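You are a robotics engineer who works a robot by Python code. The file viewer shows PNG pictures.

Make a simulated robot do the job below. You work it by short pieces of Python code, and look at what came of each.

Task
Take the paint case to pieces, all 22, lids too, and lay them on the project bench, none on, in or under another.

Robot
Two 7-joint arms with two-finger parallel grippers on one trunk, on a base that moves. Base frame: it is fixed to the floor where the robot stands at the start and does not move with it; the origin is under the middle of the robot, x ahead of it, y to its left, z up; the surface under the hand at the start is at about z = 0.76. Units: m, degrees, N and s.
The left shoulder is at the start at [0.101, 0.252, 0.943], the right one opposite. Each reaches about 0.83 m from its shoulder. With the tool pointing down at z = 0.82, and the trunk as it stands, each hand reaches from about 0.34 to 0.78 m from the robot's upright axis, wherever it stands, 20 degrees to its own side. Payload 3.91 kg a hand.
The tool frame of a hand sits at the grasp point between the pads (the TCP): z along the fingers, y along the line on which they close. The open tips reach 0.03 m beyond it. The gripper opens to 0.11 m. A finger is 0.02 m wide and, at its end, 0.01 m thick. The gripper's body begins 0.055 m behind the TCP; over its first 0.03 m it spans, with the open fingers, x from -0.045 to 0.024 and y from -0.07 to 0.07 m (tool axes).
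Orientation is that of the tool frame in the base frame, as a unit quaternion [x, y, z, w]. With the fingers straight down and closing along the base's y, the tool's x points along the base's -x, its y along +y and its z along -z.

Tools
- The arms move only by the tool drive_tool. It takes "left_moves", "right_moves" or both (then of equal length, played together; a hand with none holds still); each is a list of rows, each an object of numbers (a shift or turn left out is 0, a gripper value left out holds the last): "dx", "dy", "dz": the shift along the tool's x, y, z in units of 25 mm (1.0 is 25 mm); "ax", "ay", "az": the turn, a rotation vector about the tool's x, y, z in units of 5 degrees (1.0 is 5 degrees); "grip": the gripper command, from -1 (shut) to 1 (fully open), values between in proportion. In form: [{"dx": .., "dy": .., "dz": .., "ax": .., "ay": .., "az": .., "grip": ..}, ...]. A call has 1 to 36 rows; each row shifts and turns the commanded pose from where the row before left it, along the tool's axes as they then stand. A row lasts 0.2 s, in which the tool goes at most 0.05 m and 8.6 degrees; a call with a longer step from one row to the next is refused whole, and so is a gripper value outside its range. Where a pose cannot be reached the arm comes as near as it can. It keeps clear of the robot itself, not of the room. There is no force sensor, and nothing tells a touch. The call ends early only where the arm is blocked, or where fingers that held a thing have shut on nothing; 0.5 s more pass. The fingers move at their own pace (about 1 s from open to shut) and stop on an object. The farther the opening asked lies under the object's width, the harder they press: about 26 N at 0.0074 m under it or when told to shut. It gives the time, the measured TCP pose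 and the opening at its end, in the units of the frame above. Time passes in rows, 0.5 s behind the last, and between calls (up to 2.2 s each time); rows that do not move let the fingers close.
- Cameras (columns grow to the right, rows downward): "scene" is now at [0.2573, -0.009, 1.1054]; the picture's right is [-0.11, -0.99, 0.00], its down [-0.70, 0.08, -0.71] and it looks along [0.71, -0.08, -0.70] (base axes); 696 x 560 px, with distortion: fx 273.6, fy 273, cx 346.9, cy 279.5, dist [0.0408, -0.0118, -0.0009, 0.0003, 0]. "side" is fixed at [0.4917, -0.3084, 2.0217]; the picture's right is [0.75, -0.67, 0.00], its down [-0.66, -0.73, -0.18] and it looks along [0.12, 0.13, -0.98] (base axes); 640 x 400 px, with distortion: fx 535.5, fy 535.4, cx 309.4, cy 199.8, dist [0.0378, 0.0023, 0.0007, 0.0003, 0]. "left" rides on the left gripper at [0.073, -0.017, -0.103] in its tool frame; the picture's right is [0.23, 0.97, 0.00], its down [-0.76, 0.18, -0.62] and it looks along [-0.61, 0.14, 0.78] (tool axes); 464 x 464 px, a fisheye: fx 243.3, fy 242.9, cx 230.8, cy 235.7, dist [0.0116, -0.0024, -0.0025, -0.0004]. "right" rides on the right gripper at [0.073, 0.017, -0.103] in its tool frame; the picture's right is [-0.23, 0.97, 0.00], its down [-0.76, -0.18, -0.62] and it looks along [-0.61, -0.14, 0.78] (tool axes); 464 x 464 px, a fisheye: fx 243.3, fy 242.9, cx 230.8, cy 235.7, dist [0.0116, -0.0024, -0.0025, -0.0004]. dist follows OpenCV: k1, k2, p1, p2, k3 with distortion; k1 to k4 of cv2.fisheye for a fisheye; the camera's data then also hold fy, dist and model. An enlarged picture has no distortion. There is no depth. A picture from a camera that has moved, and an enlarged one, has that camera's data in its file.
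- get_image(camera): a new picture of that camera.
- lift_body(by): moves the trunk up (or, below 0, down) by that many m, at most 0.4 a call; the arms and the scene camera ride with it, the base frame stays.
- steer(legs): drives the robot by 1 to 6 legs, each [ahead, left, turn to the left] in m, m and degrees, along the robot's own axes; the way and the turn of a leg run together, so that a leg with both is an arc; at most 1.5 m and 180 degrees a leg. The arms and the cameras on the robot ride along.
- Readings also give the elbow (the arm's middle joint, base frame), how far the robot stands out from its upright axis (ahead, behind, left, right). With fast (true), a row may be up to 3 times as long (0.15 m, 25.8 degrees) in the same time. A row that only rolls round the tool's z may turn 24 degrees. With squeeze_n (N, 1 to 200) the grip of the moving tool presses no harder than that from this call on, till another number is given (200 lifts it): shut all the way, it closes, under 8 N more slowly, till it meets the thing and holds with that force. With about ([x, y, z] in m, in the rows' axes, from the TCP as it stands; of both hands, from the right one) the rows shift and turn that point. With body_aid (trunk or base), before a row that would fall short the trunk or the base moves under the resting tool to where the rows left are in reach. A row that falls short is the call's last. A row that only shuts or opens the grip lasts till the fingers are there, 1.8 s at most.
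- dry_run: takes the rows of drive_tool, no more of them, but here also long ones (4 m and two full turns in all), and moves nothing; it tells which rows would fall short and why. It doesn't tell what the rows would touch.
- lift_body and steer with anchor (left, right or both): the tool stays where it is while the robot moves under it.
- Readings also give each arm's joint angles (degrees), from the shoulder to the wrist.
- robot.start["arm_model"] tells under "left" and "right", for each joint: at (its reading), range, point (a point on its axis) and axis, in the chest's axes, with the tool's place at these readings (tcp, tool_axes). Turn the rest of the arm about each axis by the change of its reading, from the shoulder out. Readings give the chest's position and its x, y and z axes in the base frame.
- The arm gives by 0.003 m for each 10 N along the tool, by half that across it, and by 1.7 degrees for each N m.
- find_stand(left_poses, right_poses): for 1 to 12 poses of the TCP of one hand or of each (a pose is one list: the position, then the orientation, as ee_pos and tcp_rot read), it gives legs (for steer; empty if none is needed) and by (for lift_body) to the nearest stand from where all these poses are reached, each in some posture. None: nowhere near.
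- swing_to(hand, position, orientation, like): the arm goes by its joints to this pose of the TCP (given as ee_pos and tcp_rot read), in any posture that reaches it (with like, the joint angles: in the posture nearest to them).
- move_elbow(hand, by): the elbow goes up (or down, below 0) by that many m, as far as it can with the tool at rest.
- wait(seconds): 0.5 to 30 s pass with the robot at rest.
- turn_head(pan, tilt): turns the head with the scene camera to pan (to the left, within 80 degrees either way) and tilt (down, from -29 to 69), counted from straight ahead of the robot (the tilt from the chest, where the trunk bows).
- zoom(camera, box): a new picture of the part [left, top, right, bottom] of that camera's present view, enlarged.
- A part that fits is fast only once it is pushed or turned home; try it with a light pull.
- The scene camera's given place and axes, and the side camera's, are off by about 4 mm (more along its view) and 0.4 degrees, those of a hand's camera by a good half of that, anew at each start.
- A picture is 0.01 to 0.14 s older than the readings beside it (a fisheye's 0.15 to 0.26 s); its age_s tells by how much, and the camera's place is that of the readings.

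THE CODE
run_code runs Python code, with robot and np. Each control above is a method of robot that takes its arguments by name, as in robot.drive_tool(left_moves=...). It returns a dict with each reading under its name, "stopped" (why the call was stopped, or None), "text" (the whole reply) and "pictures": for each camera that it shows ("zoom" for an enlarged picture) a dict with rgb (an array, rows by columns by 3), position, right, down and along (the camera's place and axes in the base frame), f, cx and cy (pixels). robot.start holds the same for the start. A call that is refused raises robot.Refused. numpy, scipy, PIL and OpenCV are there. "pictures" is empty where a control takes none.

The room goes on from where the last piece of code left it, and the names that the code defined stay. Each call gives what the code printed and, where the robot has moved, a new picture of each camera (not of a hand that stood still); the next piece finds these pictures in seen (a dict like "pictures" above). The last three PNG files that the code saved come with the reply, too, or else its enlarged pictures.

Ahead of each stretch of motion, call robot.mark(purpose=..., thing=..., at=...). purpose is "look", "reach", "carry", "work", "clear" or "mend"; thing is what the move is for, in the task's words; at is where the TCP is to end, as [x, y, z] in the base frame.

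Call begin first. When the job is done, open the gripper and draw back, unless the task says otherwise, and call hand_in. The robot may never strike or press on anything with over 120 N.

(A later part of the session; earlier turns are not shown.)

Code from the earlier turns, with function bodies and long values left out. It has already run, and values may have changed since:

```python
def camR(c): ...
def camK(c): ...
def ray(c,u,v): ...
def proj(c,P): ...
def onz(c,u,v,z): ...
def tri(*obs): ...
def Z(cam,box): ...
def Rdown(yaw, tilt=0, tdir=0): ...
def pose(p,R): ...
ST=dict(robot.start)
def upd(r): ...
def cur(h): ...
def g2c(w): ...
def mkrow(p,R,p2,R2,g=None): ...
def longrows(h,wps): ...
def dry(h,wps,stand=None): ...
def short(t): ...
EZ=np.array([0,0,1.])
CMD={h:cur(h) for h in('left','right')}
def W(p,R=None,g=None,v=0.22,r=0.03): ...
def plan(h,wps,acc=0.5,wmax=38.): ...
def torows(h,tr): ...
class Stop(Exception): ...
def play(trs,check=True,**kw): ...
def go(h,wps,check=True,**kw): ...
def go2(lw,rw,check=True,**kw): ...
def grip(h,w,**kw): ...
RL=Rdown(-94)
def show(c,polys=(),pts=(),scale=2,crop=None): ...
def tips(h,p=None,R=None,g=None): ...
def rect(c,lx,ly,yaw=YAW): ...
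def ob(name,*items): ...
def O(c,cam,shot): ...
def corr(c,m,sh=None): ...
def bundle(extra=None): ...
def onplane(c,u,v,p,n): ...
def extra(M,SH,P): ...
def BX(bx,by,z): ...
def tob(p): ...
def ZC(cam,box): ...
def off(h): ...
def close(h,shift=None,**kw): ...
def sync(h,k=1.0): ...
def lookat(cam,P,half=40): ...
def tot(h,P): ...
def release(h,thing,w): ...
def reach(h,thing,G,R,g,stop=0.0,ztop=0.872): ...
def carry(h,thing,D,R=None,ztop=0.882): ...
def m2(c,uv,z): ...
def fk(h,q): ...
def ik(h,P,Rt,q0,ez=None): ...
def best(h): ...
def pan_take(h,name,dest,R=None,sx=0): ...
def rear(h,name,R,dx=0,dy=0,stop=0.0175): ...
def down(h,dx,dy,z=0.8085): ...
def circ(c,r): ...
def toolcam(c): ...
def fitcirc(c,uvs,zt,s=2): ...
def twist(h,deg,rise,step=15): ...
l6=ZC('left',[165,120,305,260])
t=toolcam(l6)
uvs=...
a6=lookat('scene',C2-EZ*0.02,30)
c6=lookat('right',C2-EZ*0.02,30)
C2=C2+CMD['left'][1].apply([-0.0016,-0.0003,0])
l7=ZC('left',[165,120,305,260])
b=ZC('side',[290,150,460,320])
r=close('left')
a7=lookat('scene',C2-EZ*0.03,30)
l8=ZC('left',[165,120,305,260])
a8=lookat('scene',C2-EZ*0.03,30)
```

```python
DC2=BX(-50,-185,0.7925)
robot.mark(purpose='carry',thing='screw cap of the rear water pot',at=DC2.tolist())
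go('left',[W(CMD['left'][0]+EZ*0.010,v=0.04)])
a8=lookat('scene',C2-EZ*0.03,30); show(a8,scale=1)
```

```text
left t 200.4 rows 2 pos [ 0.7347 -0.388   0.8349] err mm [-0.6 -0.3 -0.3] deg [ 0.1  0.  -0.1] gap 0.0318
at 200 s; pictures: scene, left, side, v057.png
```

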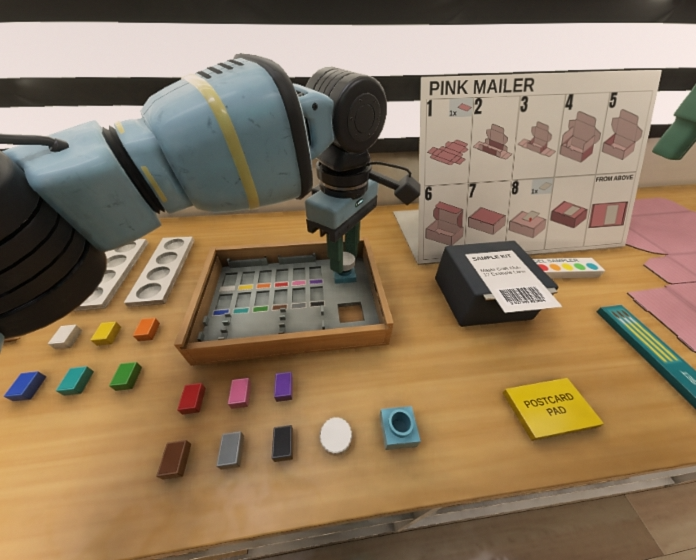

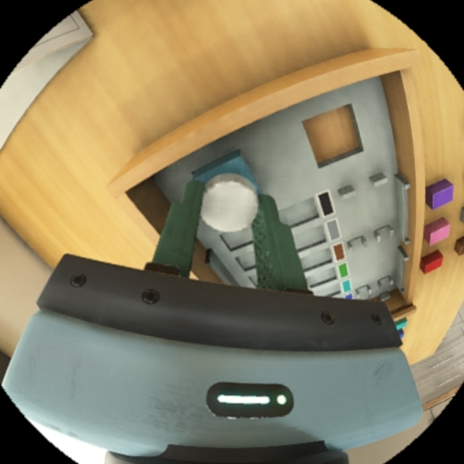

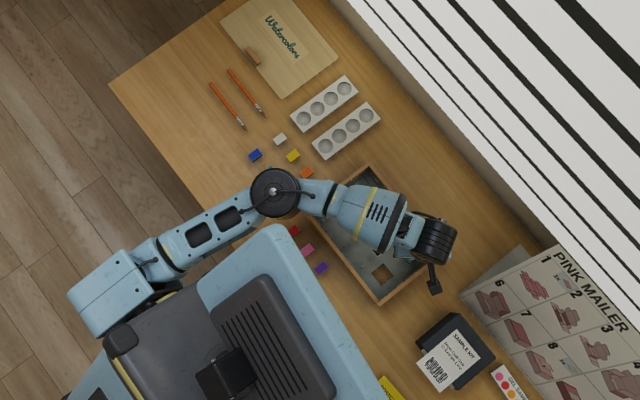

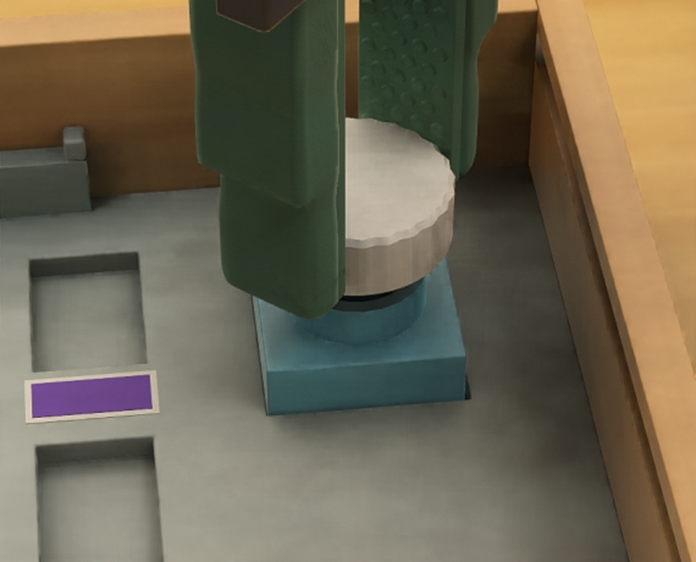

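```python
DC2=BX(-52,-186,0.7928)
p1=CMD['left'][0].copy();p1[2]=0.86; p2=DC2.copy();p2[2]=0.856
r=go('left',[W(p1,v=0.12,r=0.012),W(p2,Rdown(-20),r=0.022),W(DC2+EZ*0.012,Rdown(-38),v=0.13,r=0),W(DC2,v=0.04)])
assert 0.030<r['left_finger_gap']<0.038
l7=ZC('left',[165,120,305,260])
release('left','screw cap of the rear water pot',0.047)
l8=ZC('left',[165,120,305,260])
J2=C2.copy();J2[2]=0.8078
reach('left','rear water pot',J2,RL,0.047,ztop=0.858)
l6=ZC('left',[165,120,305,260])
```

```text
left t 203.9 rows 15 pos [ 0.5514 -0.3398  0.7927] err mm [-1.1  0.9 -0.1] deg [-0.1  0.   0.1] gap 0.0318
left t 204.4 rows 1 pos [ 0.5514 -0.3398  0.7926] err mm [-1.1  0.9 -0.2] deg [-0.1  0.   0.1] gap 0.0469
left t 207.6 rows 14 pos [ 0.7332 -0.3865  0.8085] err mm [-2.1  1.2  0.7] deg [ 0.2 -0.2 -0.2] gap 0.0469
  at [ 131.5 -219.1  808.5]
at 208 s; pictures: scene, left, side, 422_zoom.png, 424_zoom.png, 427_zoom.png
```

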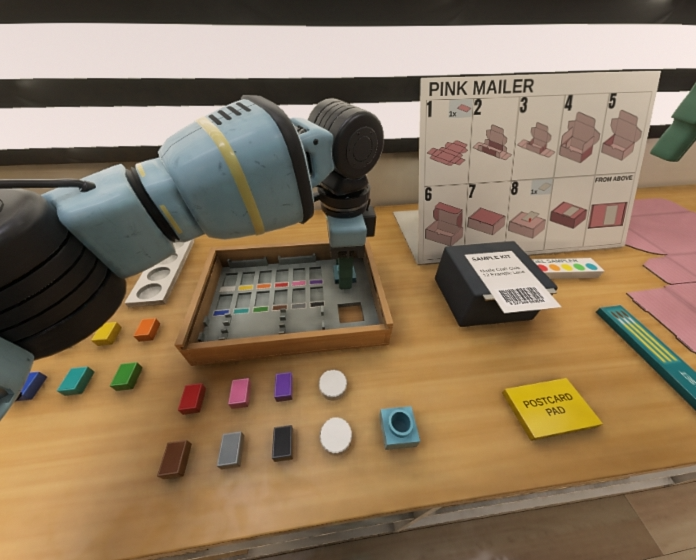

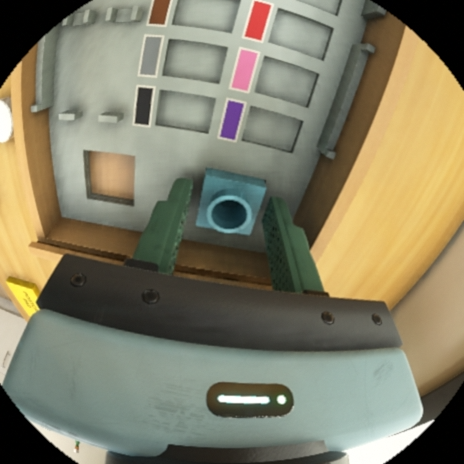

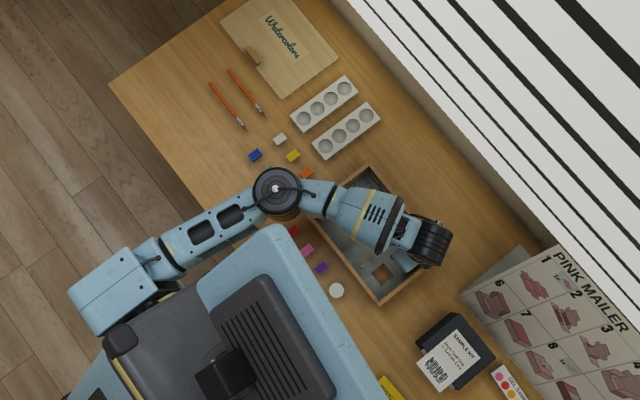

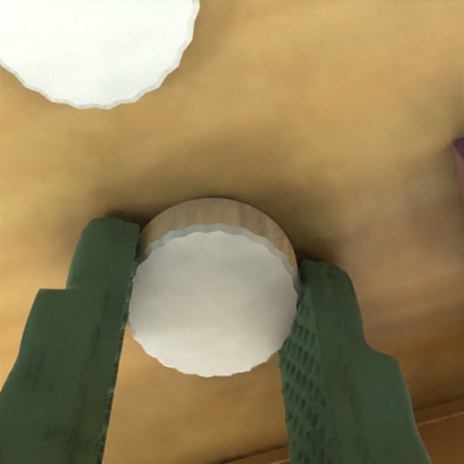

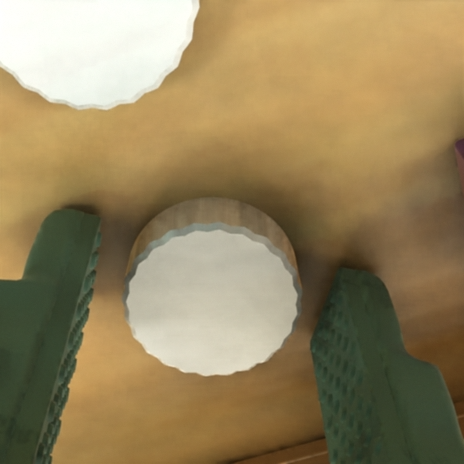

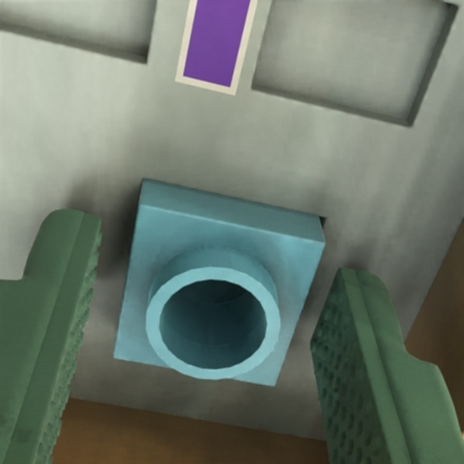

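```python
r=close('left'); assert 0.032<r['left_finger_gap']<0.038
DJ2=BX(-51,-255,0.8026)
r=carry('left','rear water pot',DJ2,RL,ztop=0.874); assert 0.032<r['left_finger_gap']<0.038
END=BX(-10,-130,0.935)
robot.mark(purpose='clear',thing='rear water pot',at=END.tolist())
grip('left',0.044)
p1=CMD['left'][0].copy();p1[2]=0.845;p2=p1.copy();p2[2]=0.89
r=go('left',[W(p1,v=0.14,r=0),W(p2,g=0.11,v=0.18,r=0.02),W(END)])
print(r['text'])
```

```text
left t 208.4 rows 1 pos [ 0.7343 -0.3871  0.8084] err mm [-1.   0.6  0.6] deg [ 0.2 -0.3 -0.2] gap 0.0351
left t 211.3 rows 12 pos [ 0.5465 -0.4097  0.8017] err mm [-2.1 -0.1 -0.9] deg [ 0.2 -0.3 -0.1] gap 0.0351
left t 211.8 rows 1 pos [ 0.5465 -0.4097  0.8022] err mm [-2.1 -0.1 -0.4] deg [ 0.2 -0.3 -0.1] gap 0.0443
left t 213.8 rows 8 pos [ 0.5968 -0.2882  0.9363] err mm [-1.5 -0.4  1.3] deg [-0.1  0.1 -0.1] gap 0.1098
time: 213.8
left_ee_pos: [0.5968, -0.2882, 0.9363]
left_tcp_rot: [0.732, 0.682, -0.001, 0.0]
left_finger_gap: 0.1098
left_joint angles: [145.9, 20.3, -78.3, 101.8, 109.9, -103.3, -4.4]
left_elbow: [0.5677, 0.0091, 1.0448]
right_ee_pos: [0.5874, -0.7082, 1.0405]
right_tcp_rot: [0.037, 0.999, 0.0, 0.001]
right_finger_gap: 0.11
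right_joint angles: [18.8, 131.2, 40.6, 91.6, 129.4, -100.5, 27.2]
right_elbow: [0.3041, -0.8043, 1.1567]
left joints allow a turn about the tool's z of: [170.0, -180.0]
trunk travel left (down, up): [-0.203, 0.311]
robot x, y, heading: [0.1395, -0.3035, -4.2]
stands out: [0.528, 0.324, 0.402, 0.569]
chest position: [0.2223, -0.306, 0.9562]
chest axes: [[0.7773, -0.057, -0.6265], [0.073, 0.9973, 0.0], [0.6249, -0.0457, 0.7794]]
head pan, tilt: [-6.3, 44.8]
at 214 s; pictures: scene, left, side
```

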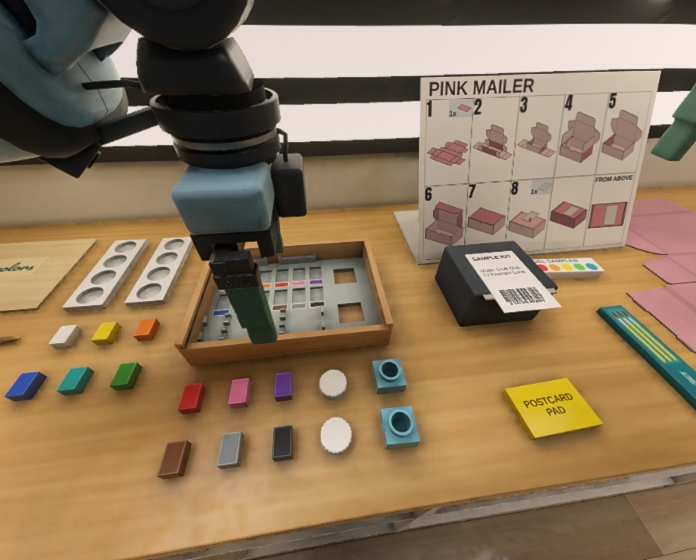

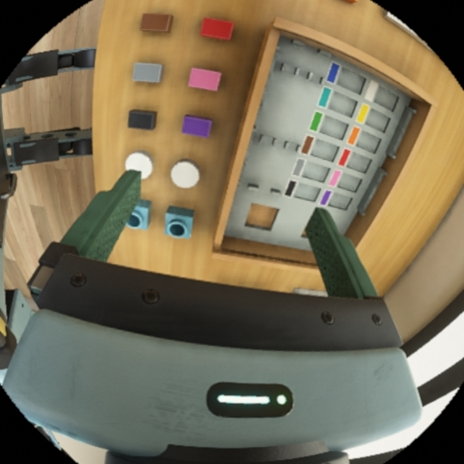

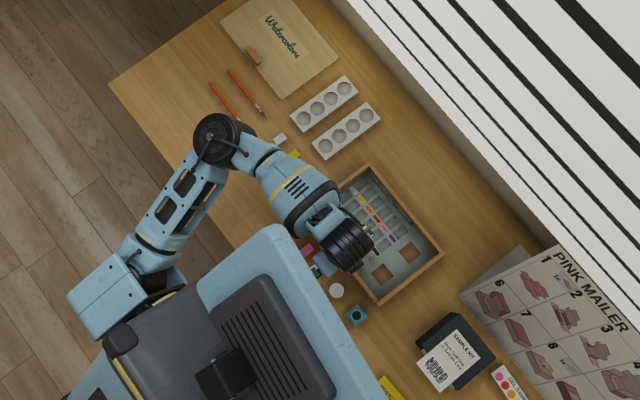

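```python
x=Z('left',[205,15,445,275]); y=Z('scene',[0,220,440,500]); w=Z('side',[190,0,460,330])
```

```text
at 214 s; pictures: 436_zoom.png, 437_zoom.png, 438_zoom.png
```

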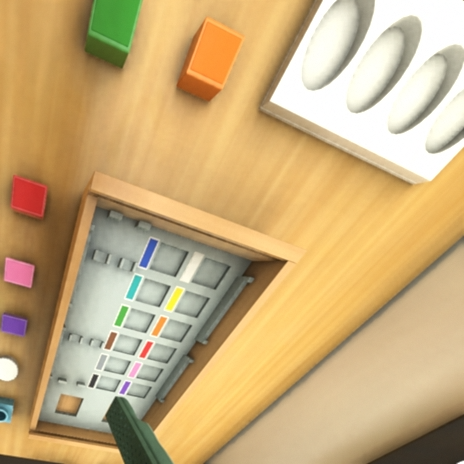

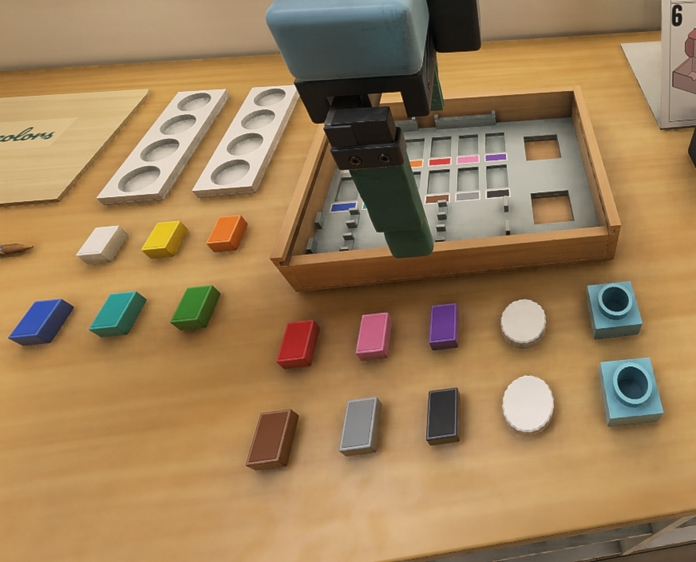

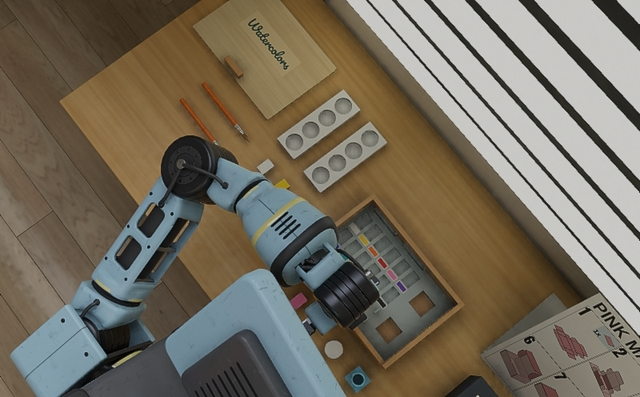

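Request:
hand_in()

```text
Handed in.
```

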